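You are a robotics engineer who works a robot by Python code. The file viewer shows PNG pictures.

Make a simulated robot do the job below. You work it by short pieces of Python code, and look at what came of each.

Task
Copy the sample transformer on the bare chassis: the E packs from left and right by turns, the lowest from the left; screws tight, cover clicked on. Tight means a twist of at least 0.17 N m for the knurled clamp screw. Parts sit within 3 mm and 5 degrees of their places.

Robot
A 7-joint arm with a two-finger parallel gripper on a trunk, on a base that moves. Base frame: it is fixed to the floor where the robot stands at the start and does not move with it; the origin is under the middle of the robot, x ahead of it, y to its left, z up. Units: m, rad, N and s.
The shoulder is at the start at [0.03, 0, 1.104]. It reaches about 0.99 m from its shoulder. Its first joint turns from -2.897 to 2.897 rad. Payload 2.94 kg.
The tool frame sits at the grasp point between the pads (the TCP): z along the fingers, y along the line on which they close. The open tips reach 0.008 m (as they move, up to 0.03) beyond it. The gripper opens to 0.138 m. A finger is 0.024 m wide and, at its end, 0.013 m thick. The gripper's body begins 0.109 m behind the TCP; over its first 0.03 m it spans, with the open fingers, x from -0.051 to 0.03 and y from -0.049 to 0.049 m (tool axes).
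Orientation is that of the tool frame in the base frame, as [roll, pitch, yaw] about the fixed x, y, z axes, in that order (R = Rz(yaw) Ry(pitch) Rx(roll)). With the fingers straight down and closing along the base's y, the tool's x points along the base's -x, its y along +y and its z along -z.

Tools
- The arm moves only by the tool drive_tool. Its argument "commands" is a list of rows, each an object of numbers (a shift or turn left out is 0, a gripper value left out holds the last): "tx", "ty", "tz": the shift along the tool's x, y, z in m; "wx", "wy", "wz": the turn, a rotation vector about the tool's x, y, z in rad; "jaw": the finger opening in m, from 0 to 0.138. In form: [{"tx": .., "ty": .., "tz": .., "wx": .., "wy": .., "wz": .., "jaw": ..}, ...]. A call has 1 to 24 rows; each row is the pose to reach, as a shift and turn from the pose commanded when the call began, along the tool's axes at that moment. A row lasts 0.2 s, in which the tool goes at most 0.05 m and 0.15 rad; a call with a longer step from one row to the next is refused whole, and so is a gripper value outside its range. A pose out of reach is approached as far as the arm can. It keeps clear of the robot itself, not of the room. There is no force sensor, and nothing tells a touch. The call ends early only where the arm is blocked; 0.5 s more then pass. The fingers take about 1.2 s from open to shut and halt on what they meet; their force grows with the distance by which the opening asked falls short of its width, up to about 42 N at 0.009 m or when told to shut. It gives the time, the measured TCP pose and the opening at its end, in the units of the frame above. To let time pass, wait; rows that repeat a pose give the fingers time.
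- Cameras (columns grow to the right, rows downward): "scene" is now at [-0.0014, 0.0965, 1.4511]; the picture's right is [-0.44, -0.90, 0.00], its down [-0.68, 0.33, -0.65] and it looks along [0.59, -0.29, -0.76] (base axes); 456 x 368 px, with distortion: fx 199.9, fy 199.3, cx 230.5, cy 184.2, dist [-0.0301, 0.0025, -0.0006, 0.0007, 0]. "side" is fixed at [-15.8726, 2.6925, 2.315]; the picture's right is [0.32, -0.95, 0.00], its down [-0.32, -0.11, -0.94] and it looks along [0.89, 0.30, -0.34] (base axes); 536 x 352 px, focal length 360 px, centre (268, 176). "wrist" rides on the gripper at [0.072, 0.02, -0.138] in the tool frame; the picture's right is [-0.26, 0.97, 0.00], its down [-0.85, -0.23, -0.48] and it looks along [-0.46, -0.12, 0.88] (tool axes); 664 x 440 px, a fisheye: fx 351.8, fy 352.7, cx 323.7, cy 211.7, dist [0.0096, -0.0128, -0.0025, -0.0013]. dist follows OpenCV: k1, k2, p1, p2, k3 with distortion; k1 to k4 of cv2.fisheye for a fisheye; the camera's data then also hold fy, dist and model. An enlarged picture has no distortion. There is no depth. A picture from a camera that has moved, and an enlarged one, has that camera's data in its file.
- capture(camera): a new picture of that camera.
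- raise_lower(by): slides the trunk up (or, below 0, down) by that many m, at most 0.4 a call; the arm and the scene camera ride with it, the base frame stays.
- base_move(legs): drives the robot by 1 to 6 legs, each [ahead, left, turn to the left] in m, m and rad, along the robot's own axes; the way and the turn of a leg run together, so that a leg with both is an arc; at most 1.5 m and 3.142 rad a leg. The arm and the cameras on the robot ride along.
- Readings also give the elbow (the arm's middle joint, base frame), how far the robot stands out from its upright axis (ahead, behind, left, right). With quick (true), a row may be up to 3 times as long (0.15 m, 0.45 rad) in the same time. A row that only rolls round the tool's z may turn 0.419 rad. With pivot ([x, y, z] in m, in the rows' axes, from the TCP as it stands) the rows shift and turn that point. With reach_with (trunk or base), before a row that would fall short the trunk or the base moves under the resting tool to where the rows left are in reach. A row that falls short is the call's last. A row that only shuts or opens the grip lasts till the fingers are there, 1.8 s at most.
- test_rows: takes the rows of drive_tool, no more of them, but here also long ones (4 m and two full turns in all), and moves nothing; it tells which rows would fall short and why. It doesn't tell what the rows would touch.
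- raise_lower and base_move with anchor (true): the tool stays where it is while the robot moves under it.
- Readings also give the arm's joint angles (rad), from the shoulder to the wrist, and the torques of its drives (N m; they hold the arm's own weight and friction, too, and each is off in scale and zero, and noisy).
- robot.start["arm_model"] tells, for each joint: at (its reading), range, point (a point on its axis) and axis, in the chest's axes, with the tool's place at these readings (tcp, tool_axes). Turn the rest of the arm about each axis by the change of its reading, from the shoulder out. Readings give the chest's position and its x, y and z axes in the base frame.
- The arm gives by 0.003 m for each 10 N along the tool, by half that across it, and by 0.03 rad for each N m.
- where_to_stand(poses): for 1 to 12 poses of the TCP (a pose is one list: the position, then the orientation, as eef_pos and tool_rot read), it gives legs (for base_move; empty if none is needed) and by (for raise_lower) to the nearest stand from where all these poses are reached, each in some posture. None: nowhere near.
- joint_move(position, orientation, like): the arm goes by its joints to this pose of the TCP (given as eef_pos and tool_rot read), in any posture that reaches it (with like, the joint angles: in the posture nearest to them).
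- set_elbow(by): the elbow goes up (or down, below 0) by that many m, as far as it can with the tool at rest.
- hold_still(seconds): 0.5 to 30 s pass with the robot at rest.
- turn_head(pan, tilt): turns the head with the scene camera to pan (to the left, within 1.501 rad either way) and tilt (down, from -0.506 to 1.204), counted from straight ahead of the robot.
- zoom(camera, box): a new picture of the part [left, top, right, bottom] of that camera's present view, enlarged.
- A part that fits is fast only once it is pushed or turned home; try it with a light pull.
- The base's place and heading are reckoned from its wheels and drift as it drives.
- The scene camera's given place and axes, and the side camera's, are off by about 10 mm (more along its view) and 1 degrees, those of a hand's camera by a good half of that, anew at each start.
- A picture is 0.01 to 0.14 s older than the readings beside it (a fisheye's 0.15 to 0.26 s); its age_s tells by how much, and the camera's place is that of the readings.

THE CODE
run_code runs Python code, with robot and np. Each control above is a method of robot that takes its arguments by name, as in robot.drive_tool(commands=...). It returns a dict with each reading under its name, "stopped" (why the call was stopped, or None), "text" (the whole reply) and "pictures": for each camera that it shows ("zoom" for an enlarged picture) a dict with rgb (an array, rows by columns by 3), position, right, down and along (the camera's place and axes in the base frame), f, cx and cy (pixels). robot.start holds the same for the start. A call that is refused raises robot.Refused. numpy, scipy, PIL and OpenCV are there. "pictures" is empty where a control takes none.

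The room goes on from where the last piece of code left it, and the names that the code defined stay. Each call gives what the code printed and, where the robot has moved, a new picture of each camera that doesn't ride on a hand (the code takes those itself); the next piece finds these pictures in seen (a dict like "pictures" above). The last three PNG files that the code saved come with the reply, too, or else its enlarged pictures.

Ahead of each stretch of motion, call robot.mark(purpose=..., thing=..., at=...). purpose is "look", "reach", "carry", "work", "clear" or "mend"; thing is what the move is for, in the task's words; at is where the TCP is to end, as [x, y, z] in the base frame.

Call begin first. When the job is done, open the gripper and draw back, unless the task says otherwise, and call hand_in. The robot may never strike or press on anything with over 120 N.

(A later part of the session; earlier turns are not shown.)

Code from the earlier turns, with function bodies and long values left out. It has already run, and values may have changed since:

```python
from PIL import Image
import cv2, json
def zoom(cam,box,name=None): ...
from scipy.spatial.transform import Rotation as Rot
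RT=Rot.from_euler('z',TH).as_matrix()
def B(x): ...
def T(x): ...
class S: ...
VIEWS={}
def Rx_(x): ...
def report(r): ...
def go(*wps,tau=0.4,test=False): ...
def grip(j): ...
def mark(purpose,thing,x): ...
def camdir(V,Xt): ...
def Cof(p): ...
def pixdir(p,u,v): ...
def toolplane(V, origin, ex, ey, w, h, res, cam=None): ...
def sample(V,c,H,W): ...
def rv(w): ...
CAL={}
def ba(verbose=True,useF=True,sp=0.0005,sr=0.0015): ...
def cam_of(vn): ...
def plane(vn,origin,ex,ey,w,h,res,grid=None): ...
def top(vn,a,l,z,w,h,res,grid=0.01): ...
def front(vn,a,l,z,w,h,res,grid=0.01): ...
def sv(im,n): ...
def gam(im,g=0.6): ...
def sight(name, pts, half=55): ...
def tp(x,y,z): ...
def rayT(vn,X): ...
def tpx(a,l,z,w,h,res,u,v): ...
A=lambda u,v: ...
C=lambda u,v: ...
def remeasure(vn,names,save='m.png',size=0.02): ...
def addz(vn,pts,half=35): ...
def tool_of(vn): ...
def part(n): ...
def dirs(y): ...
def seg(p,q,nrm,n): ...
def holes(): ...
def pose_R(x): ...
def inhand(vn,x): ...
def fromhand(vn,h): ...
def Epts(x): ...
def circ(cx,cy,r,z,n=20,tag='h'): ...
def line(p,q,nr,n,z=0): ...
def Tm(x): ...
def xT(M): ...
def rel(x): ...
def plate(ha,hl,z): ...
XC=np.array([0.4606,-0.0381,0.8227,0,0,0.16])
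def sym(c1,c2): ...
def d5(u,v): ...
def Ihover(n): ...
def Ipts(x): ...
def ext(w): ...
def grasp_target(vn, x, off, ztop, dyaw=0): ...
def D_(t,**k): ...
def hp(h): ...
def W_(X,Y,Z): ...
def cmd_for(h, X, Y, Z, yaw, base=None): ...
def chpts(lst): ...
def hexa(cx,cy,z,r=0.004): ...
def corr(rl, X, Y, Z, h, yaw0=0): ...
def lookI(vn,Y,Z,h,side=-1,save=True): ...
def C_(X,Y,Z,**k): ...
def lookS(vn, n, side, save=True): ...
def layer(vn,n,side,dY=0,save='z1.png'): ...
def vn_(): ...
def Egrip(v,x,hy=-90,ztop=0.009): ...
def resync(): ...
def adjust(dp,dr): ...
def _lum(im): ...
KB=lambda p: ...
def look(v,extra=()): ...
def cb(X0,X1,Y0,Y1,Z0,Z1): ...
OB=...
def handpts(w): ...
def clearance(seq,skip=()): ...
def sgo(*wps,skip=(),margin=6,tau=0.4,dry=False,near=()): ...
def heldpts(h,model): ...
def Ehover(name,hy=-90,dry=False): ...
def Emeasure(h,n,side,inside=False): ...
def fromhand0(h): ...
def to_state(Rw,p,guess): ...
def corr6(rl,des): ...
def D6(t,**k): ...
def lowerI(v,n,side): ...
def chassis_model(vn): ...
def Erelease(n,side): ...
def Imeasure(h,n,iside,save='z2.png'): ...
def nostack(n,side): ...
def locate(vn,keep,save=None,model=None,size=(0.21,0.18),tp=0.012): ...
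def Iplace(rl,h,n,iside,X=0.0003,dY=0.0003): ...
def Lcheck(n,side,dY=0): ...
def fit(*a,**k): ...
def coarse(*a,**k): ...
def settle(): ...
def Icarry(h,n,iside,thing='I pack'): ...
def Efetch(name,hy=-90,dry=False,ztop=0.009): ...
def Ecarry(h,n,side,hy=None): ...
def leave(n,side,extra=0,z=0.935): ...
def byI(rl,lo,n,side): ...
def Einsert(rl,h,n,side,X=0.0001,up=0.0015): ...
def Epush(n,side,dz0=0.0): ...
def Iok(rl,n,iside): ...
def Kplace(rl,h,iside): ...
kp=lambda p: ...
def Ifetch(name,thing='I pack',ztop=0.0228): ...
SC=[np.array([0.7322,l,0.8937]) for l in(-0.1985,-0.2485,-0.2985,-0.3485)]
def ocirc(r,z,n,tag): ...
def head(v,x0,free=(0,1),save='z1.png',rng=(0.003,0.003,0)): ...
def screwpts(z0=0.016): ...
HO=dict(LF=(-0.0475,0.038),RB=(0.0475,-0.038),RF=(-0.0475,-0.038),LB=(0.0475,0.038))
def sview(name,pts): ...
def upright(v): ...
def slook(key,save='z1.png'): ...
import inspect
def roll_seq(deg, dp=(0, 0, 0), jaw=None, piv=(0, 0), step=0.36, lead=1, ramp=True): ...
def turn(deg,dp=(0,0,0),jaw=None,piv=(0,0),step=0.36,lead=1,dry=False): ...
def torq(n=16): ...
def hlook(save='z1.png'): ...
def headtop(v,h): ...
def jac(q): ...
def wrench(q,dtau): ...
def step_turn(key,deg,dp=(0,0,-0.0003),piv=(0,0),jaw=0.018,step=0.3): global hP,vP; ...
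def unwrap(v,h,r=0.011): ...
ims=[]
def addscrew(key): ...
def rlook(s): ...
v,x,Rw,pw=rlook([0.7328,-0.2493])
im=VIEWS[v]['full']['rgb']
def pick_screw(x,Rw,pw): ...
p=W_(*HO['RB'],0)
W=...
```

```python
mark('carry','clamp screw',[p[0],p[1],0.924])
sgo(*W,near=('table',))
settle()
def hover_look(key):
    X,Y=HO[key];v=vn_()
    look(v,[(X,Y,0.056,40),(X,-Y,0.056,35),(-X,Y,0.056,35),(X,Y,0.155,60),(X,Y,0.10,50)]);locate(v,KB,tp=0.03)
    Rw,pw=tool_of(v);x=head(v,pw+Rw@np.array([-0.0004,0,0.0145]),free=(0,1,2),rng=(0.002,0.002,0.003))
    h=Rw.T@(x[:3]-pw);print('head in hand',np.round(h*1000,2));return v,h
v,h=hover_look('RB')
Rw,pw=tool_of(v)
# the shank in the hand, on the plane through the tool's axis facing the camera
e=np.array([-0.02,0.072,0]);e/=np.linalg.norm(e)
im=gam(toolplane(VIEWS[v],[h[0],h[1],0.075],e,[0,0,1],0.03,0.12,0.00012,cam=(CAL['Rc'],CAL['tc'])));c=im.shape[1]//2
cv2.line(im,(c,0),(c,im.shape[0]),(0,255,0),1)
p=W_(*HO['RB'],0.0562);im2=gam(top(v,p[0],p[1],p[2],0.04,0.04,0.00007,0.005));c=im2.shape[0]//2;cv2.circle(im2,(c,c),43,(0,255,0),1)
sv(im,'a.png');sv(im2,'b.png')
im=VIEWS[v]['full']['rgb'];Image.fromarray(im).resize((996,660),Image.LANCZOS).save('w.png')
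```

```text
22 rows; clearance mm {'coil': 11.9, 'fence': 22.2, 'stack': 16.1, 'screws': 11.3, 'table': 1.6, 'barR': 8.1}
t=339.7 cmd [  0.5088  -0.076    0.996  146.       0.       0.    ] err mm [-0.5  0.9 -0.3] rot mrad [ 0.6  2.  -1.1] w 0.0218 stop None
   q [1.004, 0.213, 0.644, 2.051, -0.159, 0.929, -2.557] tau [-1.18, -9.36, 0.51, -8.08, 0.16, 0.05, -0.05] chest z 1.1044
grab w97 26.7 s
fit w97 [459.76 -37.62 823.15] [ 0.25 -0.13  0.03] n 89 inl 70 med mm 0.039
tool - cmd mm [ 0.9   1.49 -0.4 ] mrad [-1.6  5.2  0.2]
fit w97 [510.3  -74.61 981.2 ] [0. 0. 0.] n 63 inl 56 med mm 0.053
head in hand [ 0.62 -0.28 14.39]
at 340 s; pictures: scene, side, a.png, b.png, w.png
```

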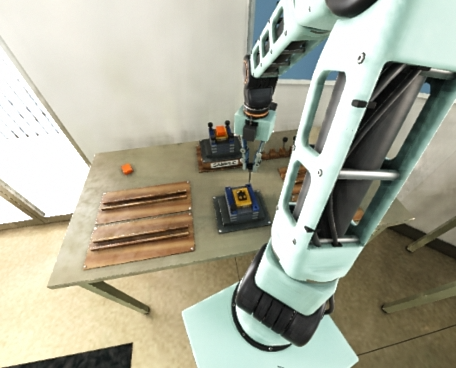

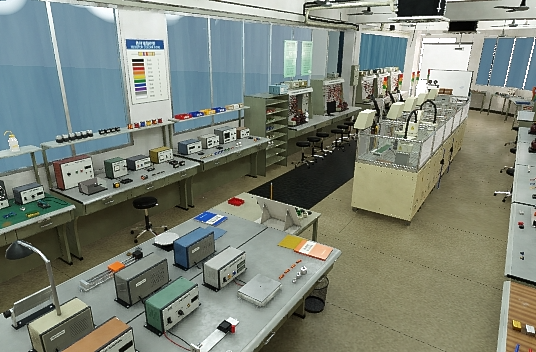

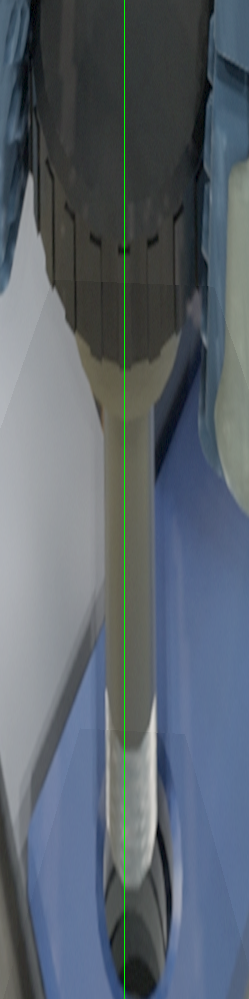

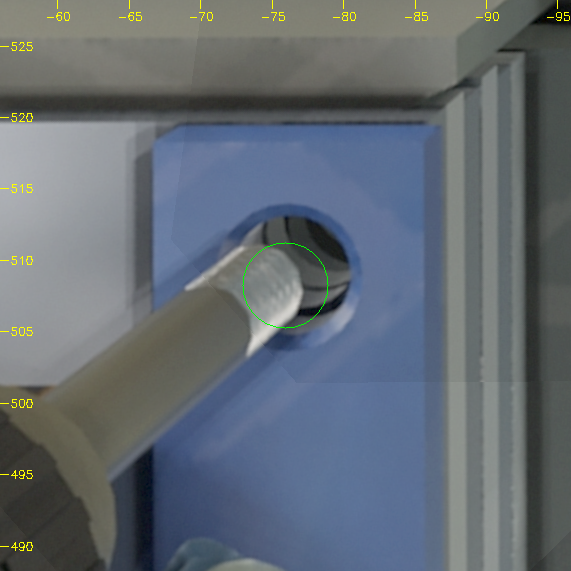

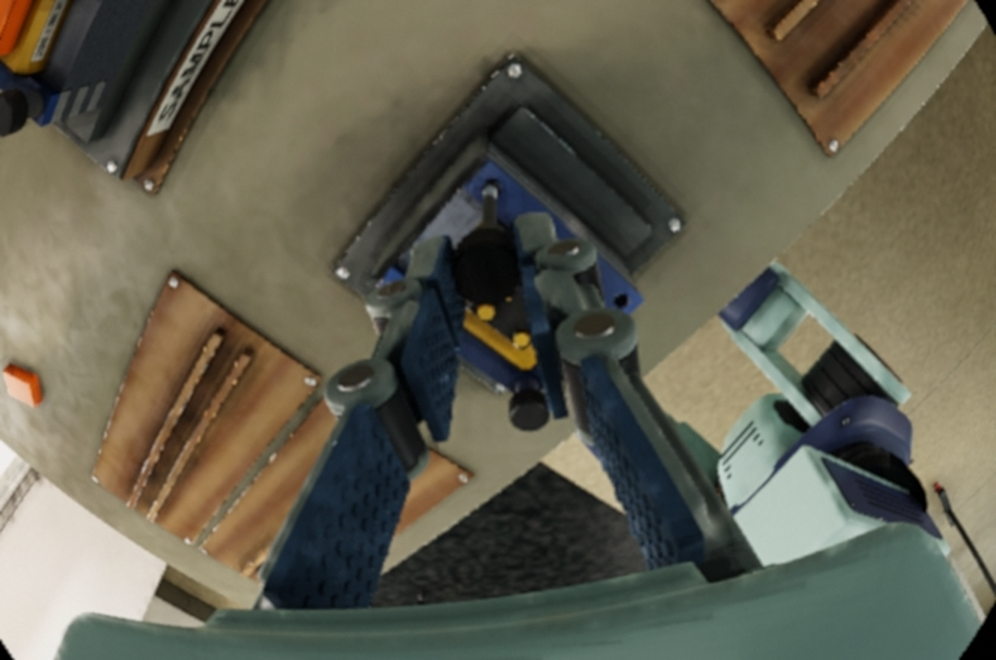

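```python
def scene_tip(key,name):
    X,Y=HO[key];V=sview(name,[W_(X,Y,0.065),W_(X,Y,0.11),W_(X,Y,0.16)])
    R,o=cam_of(name);p=W_(X,Y,0.0);d=p-o;d[2]=0;d/=np.linalg.norm(d);e=np.array([d[1],-d[0],0])
    im=gam(plane(name,W_(X,Y,0.105),e,[0,0,-1],0.03,0.13,0.00013));c=im.shape[1]//2
    for y in range(0,im.shape[0],20): cv2.line(im,(c,y),(c,y+4),(0,255,0),1)
    print('scene right dir',np.round(e,2));return im
def wrist_tip(v,key):
    X,Y=HO[key];R,o=cam_of(v);p=W_(X,Y,0.0);d=p-o;d[2]=0;D=np.linalg.norm(d);d/=D;e=np.array([d[1],-d[0],0])
    im=gam(plane(v,W_(X,Y,0.095),e,[0,0,-1],0.03,0.13,0.00013));c=im.shape[1]//2
    for y in range(0,im.shape[0],20): cv2.line(im,(c,y),(c,y+4),(0,255,0),1)
    print('wrist right dir',np.round(e,2),'dist',round(D*1000,1),'cam Z',round((o[2]-XC[2])*1000,1));return im
a=scene_tip('RB','s9');b=wrist_tip(v,'RB');c=wrist_tip('w73','LF')
print([ (k,np.round(T(VIEWS[k]['pc']),4)) for k in ['w72','w73','w74','w75']])
sv(np.hstack([a,b,c]),'a.png')
```

```text
grab s9 3.3 s
scene right dir [-0.31 -0.95  0.  ]
wrist right dir [0.73 0.69 0.  ] dist 69.5 cam Z 307.5
wrist right dir [0.67 0.74 0.  ] dist 390.7 cam Z 222.0
[('w72', array([ 0.7322, -0.1985,  0.926 ])), ('w73', array([ 0.7331, -0.1984,  0.91  ])), ('w74', array([ 0.4133, -0.    ,  0.996 ])), ('w75', array([ 0.4145, -0.0018,  0.9245]))]
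at 340 s; pictures: a.png
```

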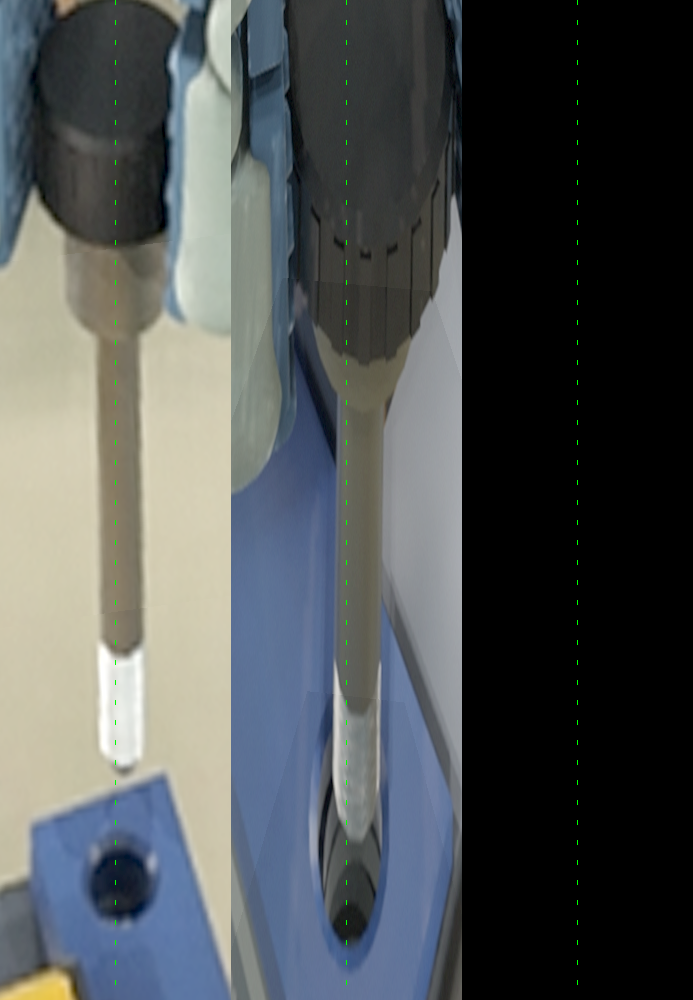

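```python
def align_screw(v,h,tipoff,key,off=(0,0)):
    # tipoff: tip's offset from the nominal hole (bench a,l; m).  Gives the state with the screw upright on the hole's axis, same height
    Rw,pw=tool_of(v);Hw=pw+Rw@h;p=W_(*HO[key],0);tip=np.r_[p[:2]+np.array(tipoff),Hw[2]-0.088]
    u=(tip-Hw)/np.linalg.norm(tip-Hw);D=rv(np.cross(u,[0,0,-1]))
    des=np.r_[p[:2]+np.array(off),Hw[2]];pn=S.x[:3]+(des-Hw)+(np.eye(3)-D)@(Hw-pw)
    t=to_state(D@RT.T@Rx_(S.x),pn,S.x);print('screw in hand',np.round(Rw.T@u*1000,1),'state',t,'head Z',round((Hw[2]-XC[2])*1000,1));return t,Rw.T@u,Hw[2]-XC[2]
t,u,HZ=align_screw(v,h,(0.0030,-0.00125),'RB',(0.0002,-0.0001))
zs=t[2]-(HZ-0.0875);print('cmd z at thread',zs)
mark('carry','clamp screw',[t[0],t[1],zs])
go(dict(D6(t),z=t[2]-0.004,t=0.4),dict(z=zs+0.040,v=0.05))
settle()
v,x=slook('RB') if False else (None,None)
v,h=hover_look('RB');Rw,pw=tool_of(v);print('head in chassis',np.round(pose_R(XC).T@(pw+Rw@h-XC[:3])*1000,2))
a=scene_tip('RB','s10');b=wrist_tip(v,'RB');sv(np.hstack([a,b]),'a.png')
```

```text
screw in hand [ 28.4  14.5 999.5] state [  0.5071  -0.0778   0.996  146.0135   1.435    1.0753] head Z 158.5
cmd z at thread 0.9250015299296005
t=341.8 cmd [  0.5071  -0.0778   0.965  146.0135   1.435    1.0753] err mm [-0.5 -0.2 -0.8] rot mrad [-2.7  1.7 -1.2] w 0.0218 stop None
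   q [0.998, 0.276, 0.625, 2.082, -0.176, 0.857, -2.553] tau [-0.1, -10.14, 2.05, -6.57, 0.28, 0.45, -0.06] chest z 1.1044
grab w98 25.9 s
fit w98 [460.2  -40.77 823.83] [ 0.09 -0.8   0.09] n 95 inl 87 med mm 0.012
tool - cmd mm [ 1.94  2.74 -2.44] mrad [-2.6 14.7 -1. ]
fit w98 [509.75 -75.37 949.66] [0. 0. 0.] n 63 inl 60 med mm 0.039
head in hand [ 1.22 -0.09 12.87]
head in chassis [ 49.04 -37.41 126.96]
grab s10 3.1 s
scene right dir [-0.31 -0.95  0.  ]
wrist right dir [0.74 0.67 0.  ] dist 74.0 cam Z 272.0
at 342 s; pictures: scene, side, z1.png, a.png
```

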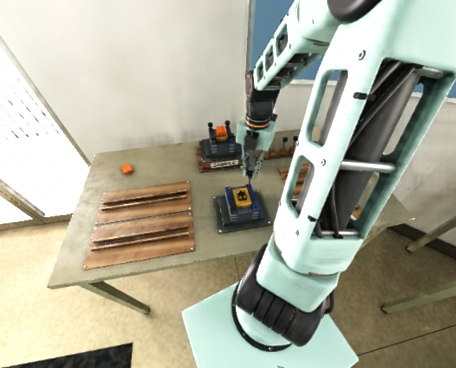

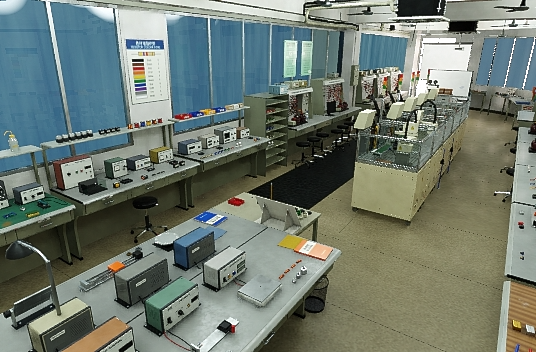

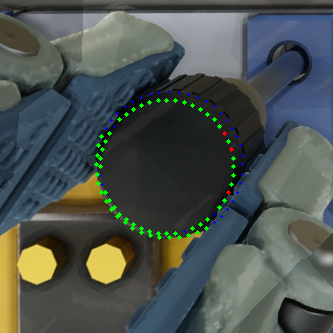

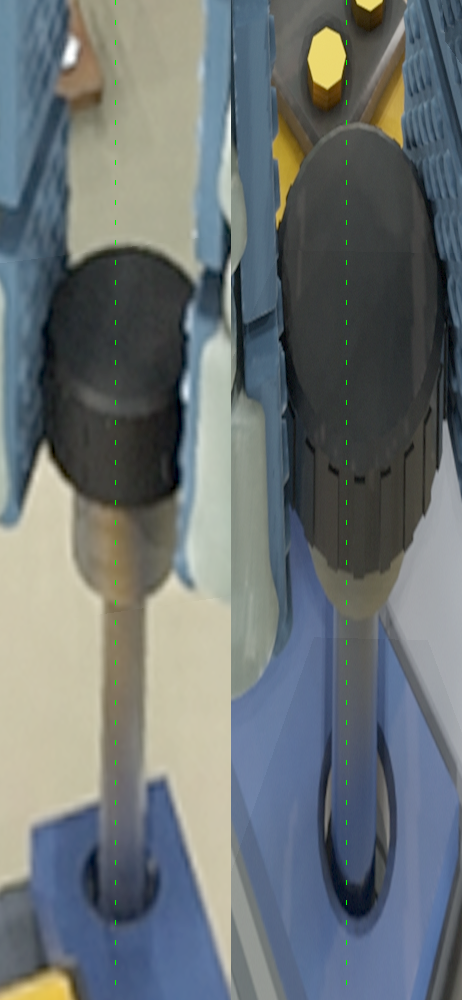

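```python
tau0=np.array(S.last['joint torques'])
go(dict(z=0.932,v=0.06),dict(z=0.9238,v=0.025))
settle();print(S.last['joint torques'])
v,x=slook('RB');Rw,pw=tool_of(v);h=Rw.T@(x[:3]-pw)
a=scene_tip('RB','s11');b=wrist_tip(v,'RB');sv(np.hstack([a,b]),'a.png')
```

```text
t=343.9 cmd [  0.5071  -0.0778   0.9238 146.0135   1.435    1.0753] err mm [0.4 0.7 0.3] rot mrad [-3.5  5.9 -2.1] w 0.0218 stop None
   q [0.953, 0.36, 0.586, 2.115, -0.251, 0.756, -2.489] tau [0.79, -10.47, -0.54, -5.42, -0.49, 0.3, -0.08] chest z 1.1045
[1.03, -9.71, -0.1, -5.46, -0.42, 0.32, 0.02]
grab w99 23.4 s
fit w99 [460.51 -39.62 822.69] [ 0.   -0.1   0.11] n 74 inl 68 med mm 0.008
tool - cmd mm [0.72 2.22 0.23] mrad [-3.5  7.6 -0.3]
fit w99 [508.16 -75.34 909.91] [0. 0. 0.] n 66 inl 63 med mm 0.023
head in hand [ 0.5668 -0.2864 14.1142] in chassis [ 47.45 -37.37  87.21] tcp [ 47.08 -37.66 101.33]
grab s11 3.4 s
scene right dir [-0.31 -0.95  0.  ]
wrist right dir [0.76 0.65 0.  ] dist 72.9 cam Z 233.9
at 344 s; pictures: scene, side, z1.png, a.png
```

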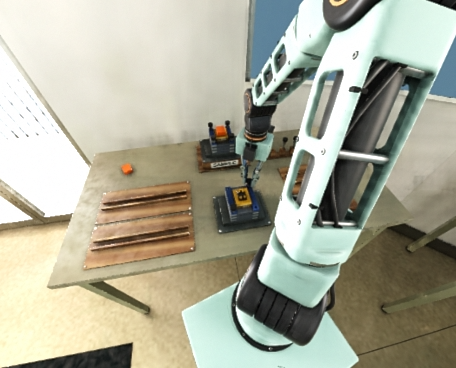

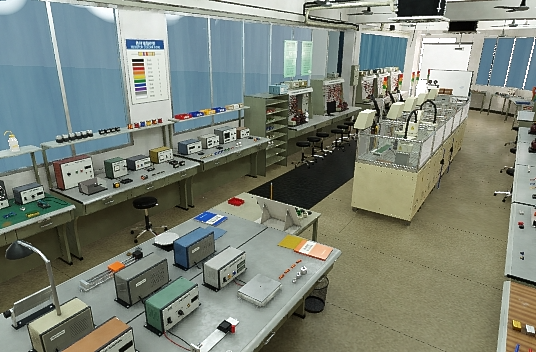

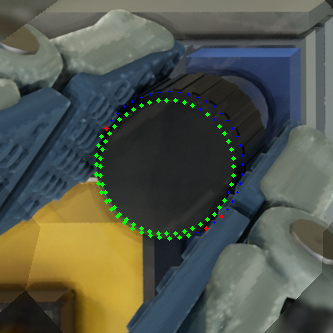

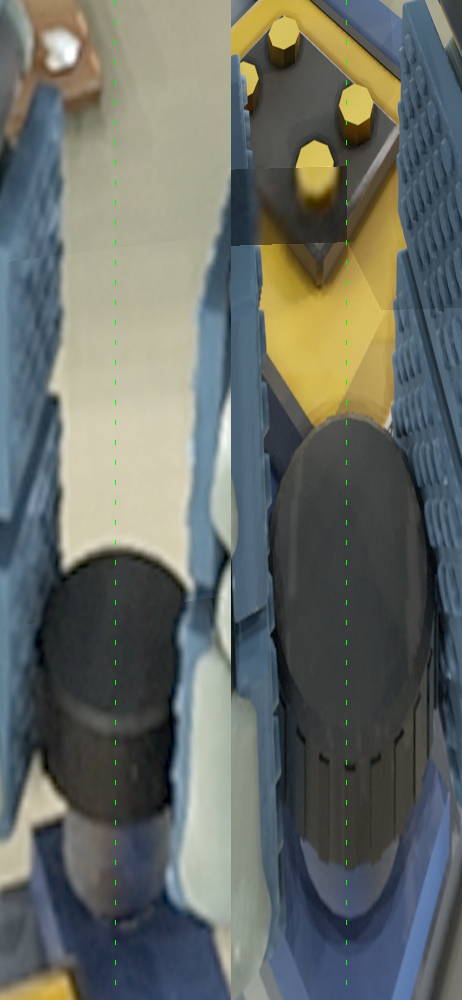

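```python
UP=rv(np.array([0.002,-0.004,0]))     # commanded lean that makes the real hand upright
def ease(n):
    w=np.ones(n)
    if n>=3: w[0]=0.7;w[-1]=0.45
    if n>=5: w[-2]=0.8
    return np.cumsum(w)/w.sum()
def stroke(deg,axis,z,h,jaw,blend=1,hold=0,step=0.40,slow=0,dry=False):
    # turn by deg (clockwise +) about the upright through `axis`; the point h of the hand goes to axis, the TCP to height z
    R0=RT.T@Rx_(S.x);p0=S.x[:3].copy();h=np.array([h[0],h[1],0.0]);sg=np.sign(deg);A=abs(np.radians(deg))
    Ru=UP@RT.T@Rx_(np.r_[0,0,0,S.x[3],0,0]);dR=Rot.from_matrix(R0.T@Ru).as_rotvec()
    angs=list(np.minimum(0.135*np.arange(1,blend+1),A));rest=A-angs[-1]-slow*0.13
    if rest>0:
        n=1
        while np.diff(np.r_[0,ease(n)]).max()*rest>step: n+=1
        angs+=list(angs[-1]+ease(n)*rest)
    angs+=list(angs[-1]+0.13*np.arange(1,slow+1))
    P0=p0+R0@h;P1=np.r_[axis,z];rows=[];g=S.x.copy()
    for i,a in enumerate(angs):
        f=min(1,(i+1)/blend);ft=np.clip((i+1-hold)/(blend-hold),0,1)
        zc=UP@np.array([0,0,-1.]);R=rv(zc*sg*a)@R0@rv(dR*ft);P=P0+(P1-P0)*f
        t=R0.T@(P-P0);w=Rot.from_matrix(R0.T@R).as_rotvec()
        rows.append({k:float(u) for k,u in zip(['tx','ty','tz','wx','wy','wz','jaw'],list(t)+list(w)+[jaw])})
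    g[3]=S.x[3]-np.degrees(sg*angs[-1]);g=to_state(R,P-R@h,g)
    kw=dict(pivot=[float(u) for u in h]) if np.any(h) else {}
    if dry: print(len(rows),g,robot.test_rows(commands=rows,**kw)['text']);return
    r=robot.drive_tool(commands=rows,**kw)
    S.x=g;S.jaw=jaw;S.last=r;S.p=B(S.x[:3]);S.R=Rx_(S.x)
    S.log.append((S.x.copy(),{k:v for k,v in r.items() if k!='pictures'}));report(r)
    if r['stopped'] or 'short' in r['text']: print(r['text']);raise RuntimeError('stopped')
    return r
AX=np.array([0.5079,-0.0767])
stroke(303,AX,0.9230,h,0.018,blend=8,hold=3,dry=True)
mark('work','clamp screw',[AX[0],AX[1],0.923])
stroke(303,AX,0.9230,h,0.018,blend=8,hold=3)
settle();print(S.last['joint torques'])
v,x=slook('RB');Rw,pw=tool_of(v);h=Rw.T@(x[:3]-pw)
im=VIEWS[v]['full']['rgb'];Image.fromarray(im).resize((996,660),Image.LANCZOS).save('w.png')
```

```text
20 [   0.5075   -0.0772    0.923  -156.9866   -0.2557    0.0159] would fall short: row 14, 15, 16, 17, 18 (row 14: joint 6, 7 at its end (1 is at the shoulder); short by 0.001 m and 1.571 rad; another posture of the arm reaches the last pose; with reach_with the robot looks for a place from which the rows are in reach)
t=348.8 cmd [   0.5075   -0.0772    0.923  -156.9866   -0.2557    0.0159] err mm [-1.4 -0.8  0.7] rot mrad [-1.9 -0.3 -5.1] w 0.0218 stop None
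   q [0.002, 0.33, -0.485, 2.14, 0.234, 0.717, 2.372] tau [-0.2, -10.17, -1.9, -5.61, 0.17, -0.05, 0.01] chest z 1.1049
[-0.12, -10.31, -1.54, -5.61, 0.12, -0.15, -0.04]
grab w100 21.9 s
fit w100 [459.63 -39.67 823.24] [ 0.02 -0.16  0.07] n 113 inl 100 med mm 0.039
tool - cmd mm [-0.14  0.87  0.15] mrad [-2.3  2.4 -5.6]
fit w100 [508.12 -75.9  909.73] [0. 0. 0.] n 66 inl 62 med mm 0.045
head in hand [ 0.8566 -0.0991 13.4194] in chassis [ 47.41 -37.93  87.03] tcp [ 46.64 -38.35 100.45]
at 349 s; pictures: scene, side, z1.png, w.png
```

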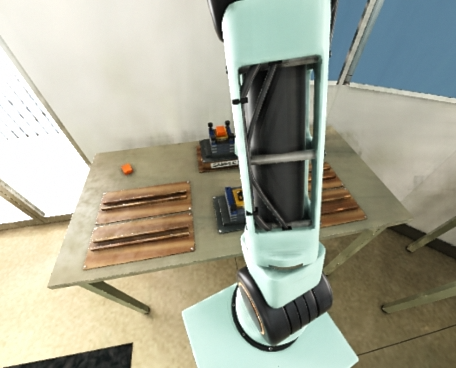

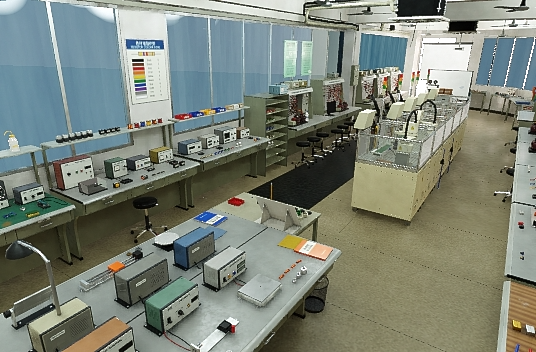

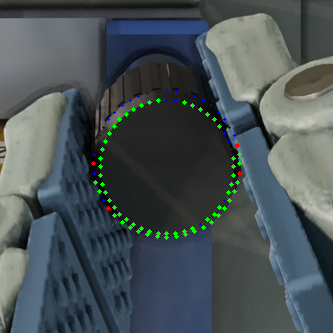

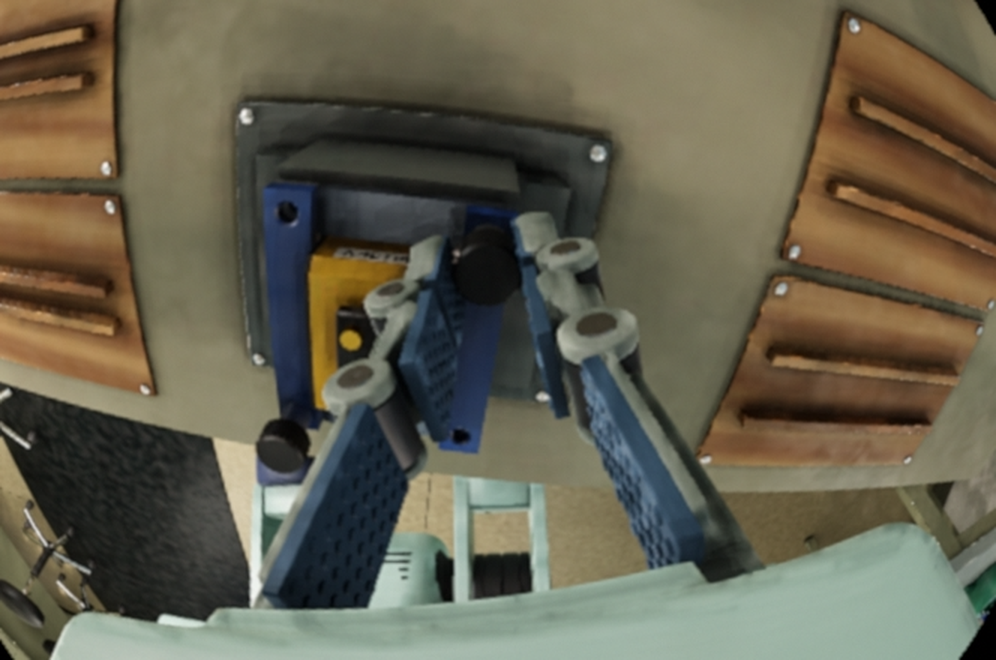

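```python
addz('w100',chpts([(0.037,0,0.058,40)]))
p=W_(0.0368,0,0.058)
im1=gam(plane('w100',p,[0,1,0],[0,0,-1],0.07,0.03,0.0001))
p=W_(-0.0368,0,0.058)
im2=gam(plane('s5',p,[0,-1,0],[0,0,-1],0.07,0.03,0.0001))
addz('w100',[(0.74,-0.015,0.91,40)])
V=sview('s12',[(0.74,-0.015,0.91)])
z=zoom('wrist',[200,120,330,220]);
sv(np.vstack([im1,im2]),'a.png');sv(gam(V['zs'][0]['rgb']),'b.png');sv(gam(z['rgb']),'c.png')
```

```text
grab s12 1.5 s
at 349 s; pictures: a.png, b.png, c.png
```

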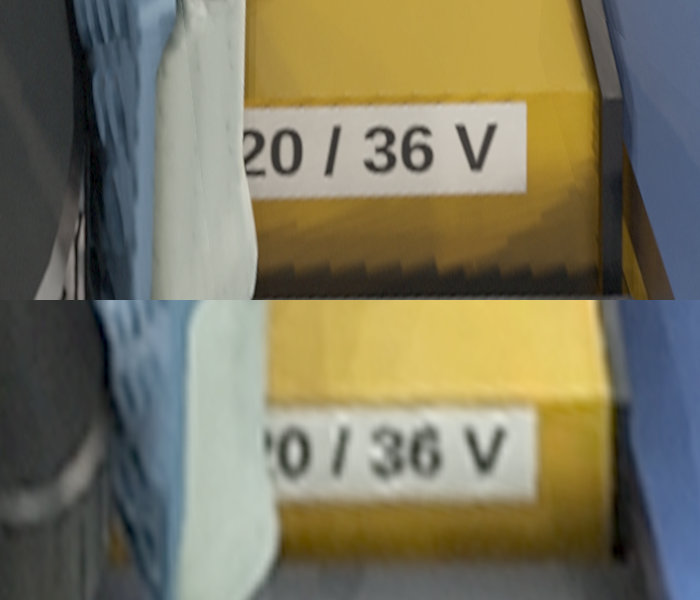

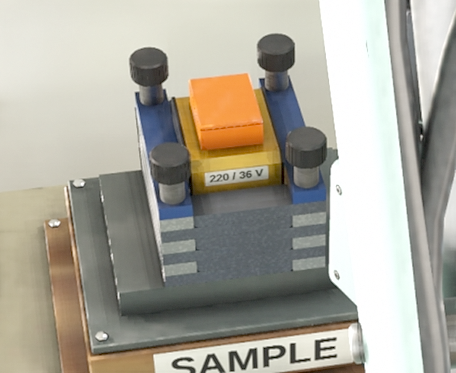

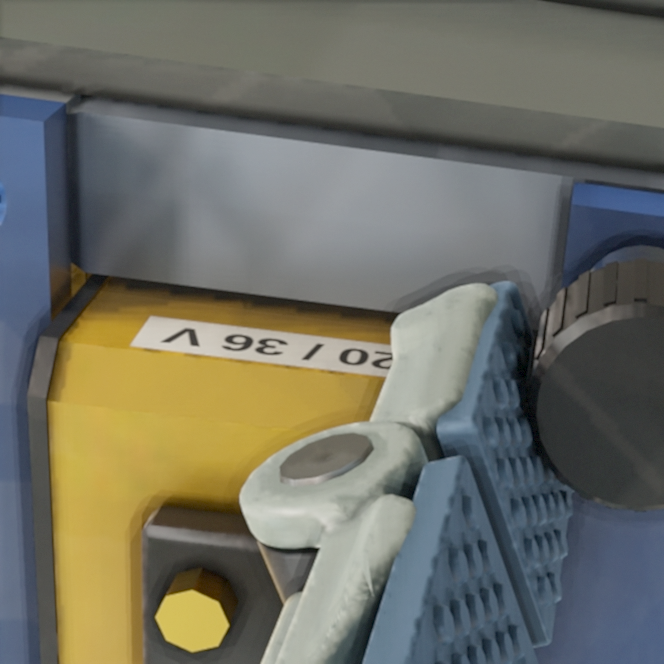

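```python
src=inspect.getsource(stroke).replace("w=Rot.from_matrix(R0.T@R).as_rotvec()\n","w=Rot.from_matrix(R0.T@R).as_rotvec()\n        if a>2 and w[2]*sg<0: w=w*(1-2*np.pi/np.linalg.norm(w))\n")
exec(src)
S.held=None
def cycle(AX,z0,deg=300,back=None,jaw=0.018,slow=0):
    grip(0.031)
    stroke(-(back or deg),AX,z0,(0,0),0.031,step=0.41)
    grip(jaw)
    return stroke(deg,AX,z0-deg/360*0.001,(0,0),jaw,slow=slow)
stroke(-300,AX,0.924,(0,0),0.031,step=0.41,dry=True)
```

```text
15 [  0.5079  -0.0767   0.924  143.0132  -0.1141   0.2294] every row is in reach
at 349 s; pictures: scene, side
```

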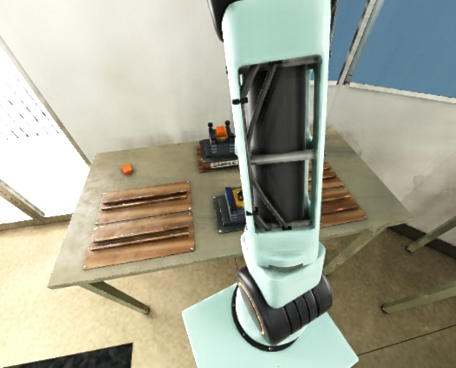

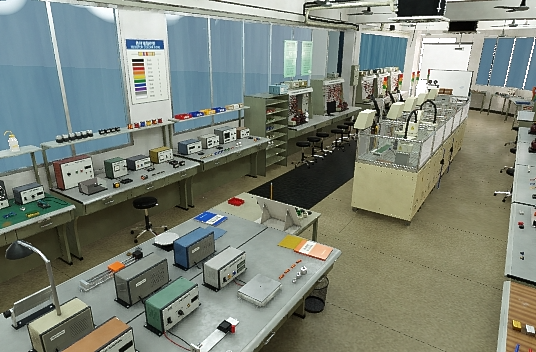

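```python
mark('work','clamp screw',[AX[0],AX[1],0.9216])
for z0 in (0.9240,0.9232,0.9224):
    r=cycle(AX,z0)
    if r['joint torques'][6]>0.17: print('twist rose');break
settle();print(S.last['joint torques'])
v,x=slook('RB');Rw,pw=tool_of(v);h=Rw.T@(x[:3]-pw)
```

```text
t=349.8 cmd [   0.5075   -0.0772    0.923  -156.9866   -0.2557    0.0159] err mm [-1.1 -0.6 -1.1] rot mrad [-0.3  1.5 -7.1] w 0.0309 stop None
   q [0.003, 0.332, -0.483, 2.14, 0.236, 0.716, 2.368] tau [0.07, -11.22, -0.95, -6.52, 0.03, 0.03, -0.03] chest z 1.1048
t=353.2 cmd [  0.5079  -0.0767   0.924  143.0132  -0.1141   0.2294] err mm [ 0.  -0.6 -1.8] rot mrad [-4.1  5.6  1.1] w 0.0309 stop None
   q [0.911, 0.347, 0.553, 2.131, -0.272, 0.735, -2.412] tau [-0.17, -10.09, 1.77, -6.53, 0.09, 0.01, -0.05] chest z 1.1041
t=353.7 cmd [  0.5079  -0.0767   0.924  143.0132  -0.1141   0.2294] err mm [ 0.3  0.  -2. ] rot mrad [-3.4  6.4 -7.9] w 0.0219 stop None
   q [0.908, 0.347, 0.552, 2.131, -0.271, 0.733, -2.405] tau [0.37, -10.54, 1.18, -6.45, -0.06, 0.13, -0.04] chest z 1.1041
t=357.5 cmd [   0.5079   -0.0767    0.9232 -156.9868   -0.2557    0.0159] err mm [ 0.  -0.6 -0.9] rot mrad [-1.8  5.2 -5.1] w 0.0219 stop None
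   q [-0.003, 0.337, -0.49, 2.135, 0.239, 0.721, 2.368] tau [-0.77, -13.4, -2.17, -8.31, 0.12, -0.07, 0.02] chest z 1.1045
t=358.7 cmd [   0.5079   -0.0767    0.9232 -156.9868   -0.2557    0.0159] err mm [-0.3  0.2 -0.4] rot mrad [-2.9  4.7 -5.1] w 0.0308 stop None
   q [-0.003, 0.335, -0.49, 2.133, 0.237, 0.724, 2.368] tau [0.26, -10.36, -1.06, -6.5, 0.19, -0.09, -0.06] chest z 1.1045
t=362.1 cmd [  0.5079  -0.0767   0.9232 143.0129  -0.1141   0.2294] err mm [-0.3  0.8 -0.4] rot mrad [-3.5  6.4  1.1] w 0.0308 stop None
   q [0.906, 0.346, 0.552, 2.135, -0.272, 0.73, -2.409] tau [0.01, -10.91, 1.57, -5.98, 0.08, 0.02, 0.0] chest z 1.1047
t=362.6 cmd [  0.5079  -0.0767   0.9232 143.0129  -0.1141   0.2294] err mm [-0.4  0.9 -0.6] rot mrad [-4.7  4.8 -4.9] w 0.0216 stop None
   q [0.904, 0.346, 0.548, 2.135, -0.271, 0.728, -2.402] tau [-0.43, -10.48, 1.18, -6.86, 0.08, 0.01, 0.03] chest z 1.1047
t=366.0 cmd [   0.5079   -0.0767    0.9224 -156.9871   -0.2557    0.0159] err mm [-1.9 -0.4 -0.9] rot mrad [-5.8  1.3 -8.1] w 0.0216 stop None
   q [-0.014, 0.335, -0.497, 2.136, 0.237, 0.719, 2.374] tau [-1.58, -10.62, -0.76, -7.1, 0.68, 0.05, 0.06] chest z 1.104
t=366.5 cmd [   0.5079   -0.0767    0.9224 -156.9871   -0.2557    0.0159] err mm [-0.8 -0.5 -0.3] rot mrad [-2.2  2.9 -2.1] w 0.0303 stop None
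   q [-0.014, 0.337, -0.496, 2.135, 0.237, 0.721, 2.37] tau [-0.14, -10.92, -1.52, -6.55, 0.09, 0.01, -0.02] chest z 1.104
t=369.9 cmd [  0.5079  -0.0767   0.9224 143.0127  -0.1141   0.2294] err mm [-0.2 -0.8 -0.6] rot mrad [-4.7  4.8  0.1] w 0.0303 stop None
   q [0.904, 0.349, 0.548, 2.133, -0.278, 0.726, -2.403] tau [-0.13, -10.17, 1.58, -6.53, 0.0, 0.03, -0.03] chest z 1.1053
t=370.7 cmd [  0.5079  -0.0767   0.9224 143.0127  -0.1141   0.2294] err mm [ 0.1 -0.7 -0.7] rot mrad [2.1 3.4 3.1] w 0.022 stop None
   q [0.915, 0.349, 0.553, 2.133, -0.265, 0.723, -2.419] tau [-0.05, -10.77, 1.41, -6.26, 0.07, 0.13, -0.04] chest z 1.1053
t=374.1 cmd [   0.5079   -0.0767    0.9216 -156.9874   -0.2557    0.0159] err mm [ 0.5  0.1 -0.8] rot mrad [ 2.3  0.4 -8.1] w 0.022 stop None
   q [-0.009, 0.339, -0.497, 2.136, 0.251, 0.717, 2.358] tau [-0.73, -10.35, -1.88, -5.07, 0.15, 0.57, -0.02] chest z 1.1049
[-0.18, -10.5, -1.83, -5.23, 0.06, 0.64, 0.0]
grab w101 21.9 s
fit w101 [460.44 -38.7  822.57] [ 0.11 -0.12  0.  ] n 114 inl 101 med mm 0.043
tool - cmd mm [ 0.93  0.99 -0.66] mrad [ 0.4  2.4 -7.4]
fit w101 [508.21 -75.83 907.42] [0. 0. 0.] n 65 inl 62 med mm 0.046
head in hand [-0.6503 -0.1089 13.486 ] in chassis [ 47.5  -37.86  84.72] tcp [ 48.12 -37.74  98.2 ]
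at 375 s; pictures: scene, side, z1.png
```

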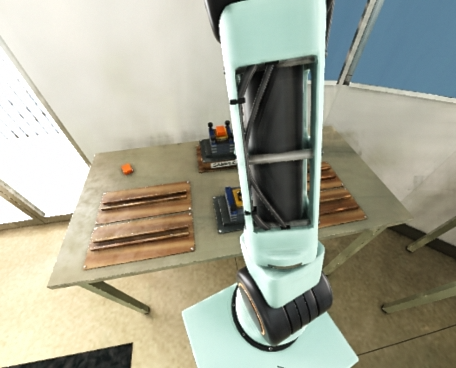

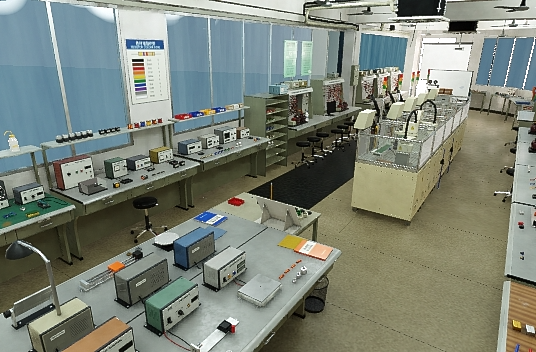

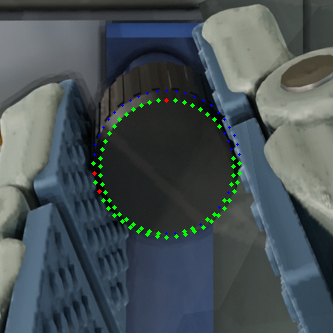

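```python
mark('work','clamp screw',[AX[0],AX[1],0.9208])
r=cycle(AX,0.9216,deg=292,back=300,jaw=0.0,slow=5)
settle();print(S.last['joint torques'],S.last['joint angles'])
v,x=slook('RB');Rw,pw=tool_of(v);h=Rw.T@(x[:3]-pw);HH={v:h*1000}
```

```text
t=375.2 cmd [   0.5079   -0.0767    0.9216 -156.9874   -0.2557    0.0159] err mm [-0.8  0.4 -1.3] rot mrad [ 1.4  0.  -1.1] w 0.0308 stop None
   q [-0.009, 0.337, -0.497, 2.14, 0.25, 0.717, 2.354] tau [-0.14, -10.17, -1.3, -6.96, 0.1, 0.04, -0.05] chest z 1.1049
t=378.7 cmd [  0.5079  -0.0767   0.9216 143.0124  -0.1141   0.2294] err mm [-0.2 -0.2 -0.1] rot mrad [-2.3  3.  -4.9] w 0.0308 stop None
   q [0.909, 0.347, 0.553, 2.138, -0.276, 0.723, -2.403] tau [-0.3, -11.19, 1.64, -6.54, 0.24, -0.03, 0.06] chest z 1.1037
t=379.4 cmd [  0.5079  -0.0767   0.9216 143.0124  -0.1141   0.2294] err mm [-0.1  0.2  0.2] rot mrad [-1.3  2.2 -4.9] w 0.0216 stop None
   q [0.909, 0.347, 0.553, 2.138, -0.274, 0.723, -2.402] tau [-0.62, -10.73, 1.45, -6.41, 0.18, -0.05, -0.05] chest z 1.1037
t=383.6 cmd [   0.5079   -0.0767    0.9208 -148.9875   -0.2555   -0.0199] err mm [ 0.1 -0.7  0.7] rot mrad [-0.5  2.6  3.3] w 0.0223 stop None
   q [0.014, 0.335, -0.469, 2.136, 0.23, 0.716, 2.227] tau [-1.58, -10.85, -0.63, -6.28, 0.86, 0.4, 0.32] chest z 1.1036
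[-1.34, -11.01, -0.8, -6.02, 0.9, 0.09, 0.31] [0.014, 0.335, -0.469, 2.136, 0.23, 0.716, 2.231]
grab w102 20.2 s
fit w102 [460.89 -39.15 823.66] [ 0.01 -0.15  0.04] n 125 inl 111 med mm 0.043
tool - cmd mm [ 0.11  0.49 -0.37] mrad [-1.6  4.7  1.4]
fit w102 [508.01 -76.03 906.29] [0. 0. 0.] n 69 inl 62 med mm 0.047
head in hand [ 0.1047 -0.1428 14.1233] in chassis [ 47.31 -38.06  83.59] tcp [ 47.3  -38.24  97.72]
at 384 s; pictures: scene, side, z1.png
```

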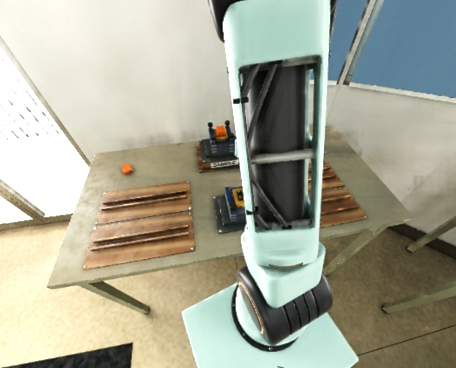

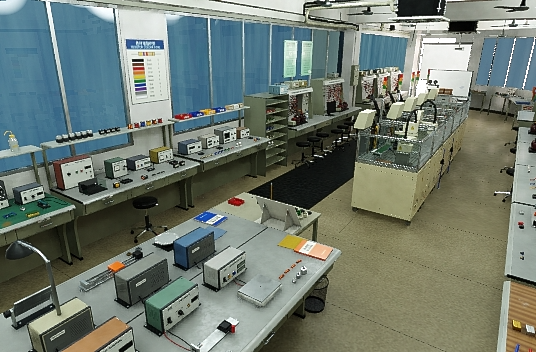

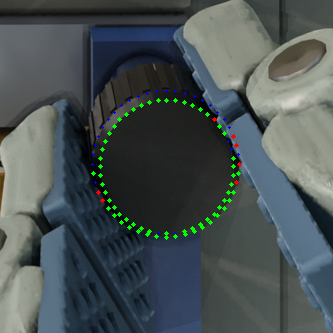

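```python
addscrew('RB')
mark('clear','clamp screw',[AX[0],AX[1],0.96])
grip(0.031)
mark('reach','clamp screw',[0.7335,-0.2998,0.910])
W=[dict(dz=0.03,v=0.14),dict(z=0.975,dyaw=10,jaw=0.034),dict(a=0.64,l=-0.23,z=0.985,yaw=-60,tilt=0,roll=0),dict(a=0.7335,l=-0.2998,z=0.965,yaw=-8),dict(z=0.926,v=0.15,yaw=0)]
sgo(*W,skip=('sRB',),dry=True)
```

```text
t=384.6 cmd [   0.5079   -0.0767    0.9208 -148.9875   -0.2555   -0.0199] err mm [-0.3  0.9  1.1] rot mrad [ 0.4  3.1 -3.7] w 0.0308 stop None
   q [0.012, 0.335, -0.471, 2.135, 0.23, 0.719, 2.236] tau [-0.23, -10.01, -1.08, -6.6, 0.24, 0.11, -0.05] chest z 1.1037
22 rows; clearance mm {'coil': 1.7, 'pins': 5.0, 'stack': 21.5, 'screws': 3.0, 'barR': 13.5}
22 rows: every row is in reach
at 385 s; pictures: scene, side
```

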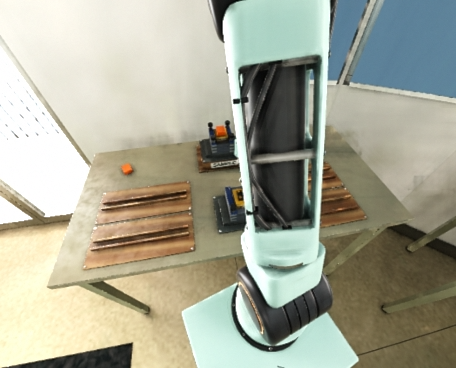

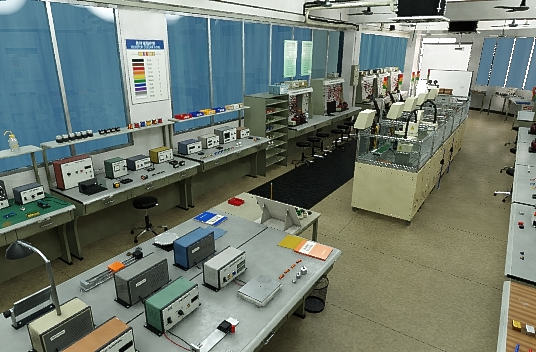

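```python
sgo(*W,near=('coil','pins','screws'),skip=('sRB',))
settle()
v,x,Rw,pw=rlook([0.7328,-0.2993])
```

```text
22 rows; clearance mm {'coil': 1.7, 'pins': 5.0, 'stack': 21.5, 'screws': 3.0, 'barR': 13.5}
t=389.4 cmd [ 0.7335 -0.2998  0.926   0.      0.      0.    ] err mm [-0.8 -1.9 -1.9] rot mrad [ 1.6  2.  -3.1] w 0.0338 stop None
   q [0.702, 1.051, -0.009, 0.78, 0.009, 1.311, -0.438] tau [-0.34, -22.85, -0.39, -8.38, 0.2, -0.04, 0.01] chest z 1.1036
grab w103 4.7 s
fit w103 [ 733.8  -300.53  892.96] [0. 0. 0.] n 64 inl 54 med mm 0.042
head in hand [-1.35  1.16 31.54]
at 390 s; pictures: scene, side, z1.png
```

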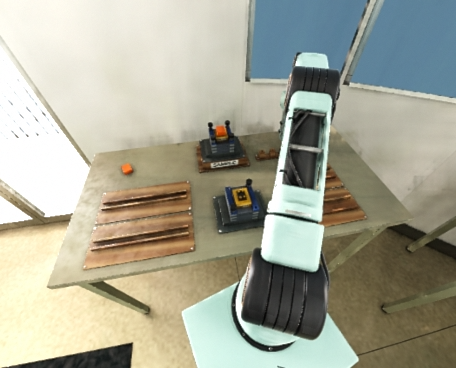

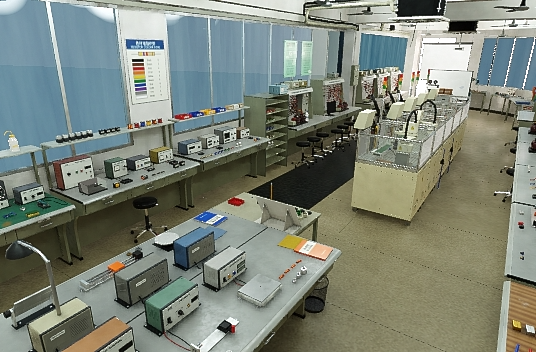

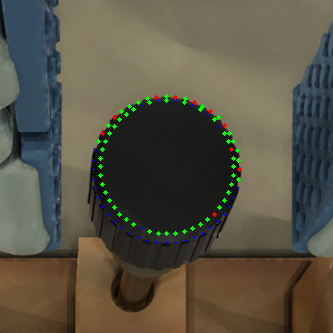

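```python
pick_screw(x+np.array([-0.0004,0,0.0005,0,0,0]),Rw,pw)
S.held=screwpts()
OB['screws'][1][1]=-0.336
p=W_(*HO['RF'],0)
W=[dict(dz=0.046,v=0.1),dict(da=-0.01,z=1.01,dyaw=12),dict(a=0.58,l=-0.20,z=1.03,yaw=70),dict(a=p[0]-0.0002,l=p[1]-0.0008,z=1.022,yaw=132),dict(z=0.996,yaw=143,v=0.1)]
sgo(*W,dry=True)
mark('carry','clamp screw',[p[0],p[1],0.924])
sgo(*W,near=('table',))
settle()
v,h=hover_look('RF');Rw,pw=tool_of(v);print('head in chassis',np.round(pose_R(XC).T@(pw+Rw@h-XC[:3])*1000,2))
a=scene_tip('RF','s13');b=wrist_tip(v,'RF');sv(np.hstack([a,b]),'a.png')
```

```text
shift [  0.95   1.32 -15.74]
4 rows; clearance mm {}
t=391.2 cmd [ 0.7344 -0.2985  0.9103  0.      0.      0.    ] err mm [-1.8 -0.6 -1.4] rot mrad [ 1.6  1.  -7.1] w 0.0338 stop None
   q [0.698, 1.065, -0.01, 0.798, 0.01, 1.279, -0.433] tau [-0.11, -22.37, -0.34, -8.75, 0.09, 0.0, -0.11] chest z 1.1036
t=392.0 cmd [ 0.7344 -0.2985  0.9103  0.      0.      0.    ] err mm [-1.8 -0.6 -1.4] rot mrad [ 1.6  1.  -7.1] w 0.0221 stop None
   q [0.698, 1.065, -0.009, 0.798, 0.01, 1.279, -0.433] tau [-0.34, -21.5, -0.18, -8.92, 0.15, 0.06, -0.03] chest z 1.1036
22 rows; clearance mm {'coil': 12.2, 'stack': 16.1, 'screws': 12.5, 'table': 2.8, 'barR': 8.1}
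22 rows: every row is in reach
22 rows; clearance mm {'coil': 12.2, 'stack': 16.1, 'screws': 12.5, 'table': 2.8, 'barR': 8.1}
t=396.9 cmd [  0.413  -0.077   0.996 143.      0.      0.   ] err mm [ 0.   0.3 -0.8] rot mrad [-4.7  4.8 -0.7] w 0.0221 stop None
   q [0.845, -0.073, 0.361, 2.337, 0.028, 0.874, -2.733] tau [-0.72, -5.3, -0.8, -7.8, 0.06, 0.08, 0.04] chest z 1.1036
grab w104 26.5 s
fit w104 [460.75 -39.46 822.59] [-0.01 -0.31  0.01] n 109 inl 100 med mm 0.048
tool - cmd mm [ 0.64  1.68 -0.84] mrad [-4.6 10.2 -0.1]
fit w104 [413.57 -75.2  979.33] [0. 0. 0.] n 64 inl 58 med mm 0.047
head in hand [-0.07 -0.23 15.83]
head in chassis [-47.13 -36.97 156.63]
grab s13 4.3 s
scene right dir [-0.38 -0.92  0.  ]
wrist right dir [0.77 0.64 0.  ] dist 69.2 cam Z 307.0
at 397 s; pictures: scene, side, z1.png, a.png
```

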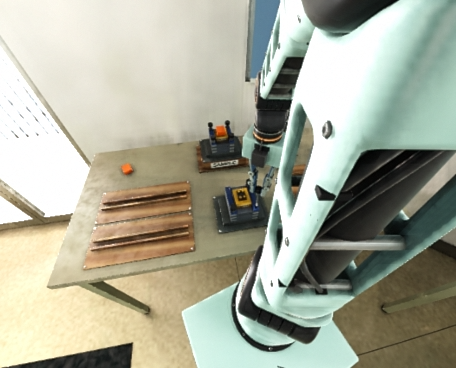

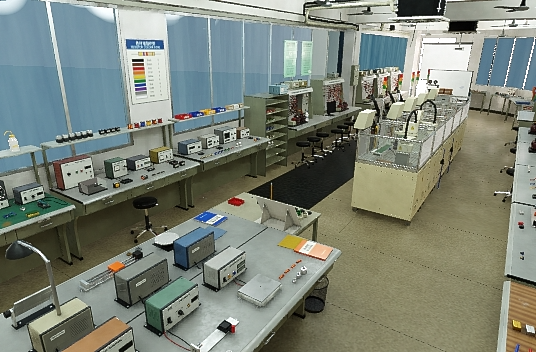

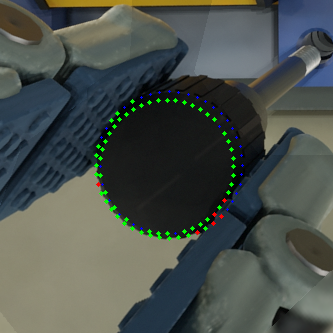

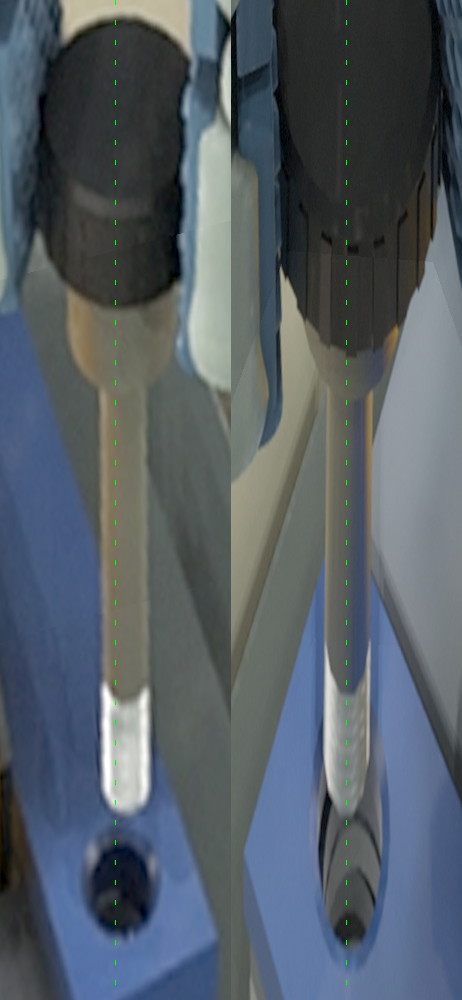

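```python
t,u,HZ=align_screw(v,h,(0.0008,-0.00097),'RF',(0.0003,0.0002))
zs=t[2]-(HZ-0.0875);print('cmd z at thread',zs)
mark('carry','clamp screw',[t[0],t[1],zs])
go(dict(D6(t),z=t[2]-0.004,t=0.4),dict(z=zs+0.045,v=0.05),dict(z=zs+0.008,v=0.06),dict(z=zs-0.0008,v=0.025))
settle();print(S.last['joint torques'])
v,x=slook('RF');Rw,pw=tool_of(v);h=Rw.T@(x[:3]-pw)
a=scene_tip('RF','s14');b=wrist_tip(v,'RF');sv(np.hstack([a,b]),'a.png')
```

```text
screw in hand [ 23.    5.5 999.7] state [  0.413   -0.0782   0.996  143.0077   1.0102   0.8728] head Z 156.6
cmd z at thread 0.9268610495282373
t=399.7 cmd [  0.413   -0.0782   0.9261 143.0077   1.0102   0.8728] err mm [-0.4  1.7  0.6] rot mrad [-4.5  5.1  0.3] w 0.0221 stop None
   q [0.826, 0.099, 0.347, 2.414, -0.031, 0.646, -2.684] tau [0.78, -6.8, -0.83, -6.5, -0.3, -0.1, -0.01] chest z 1.1037
[0.47, -7.56, -0.78, -6.29, -0.39, 0.01, -0.08]
grab w105 19.9 s
fit w105 [460.19 -39.54 823.19] [0.13 0.1  0.14] n 91 inl 82 med mm 0.013
tool - cmd mm [-0.12  3.38  0.15] mrad [-6.7  3.3  0.7]
fit w105 [412.98 -74.53 911.  ] [0. 0. 0.] n 62 inl 57 med mm 0.048
head in hand [ 0.1182 -0.1814 15.2095] in chassis [-47.72 -36.3   88.3 ] tcp [-47.8  -36.62 103.51]
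grab s14 3.2 s
scene right dir [-0.39 -0.92  0.  ]
wrist right dir [0.79 0.62 0.  ] dist 70.4 cam Z 237.0
at 400 s; pictures: scene, side, z1.png, a.png
```

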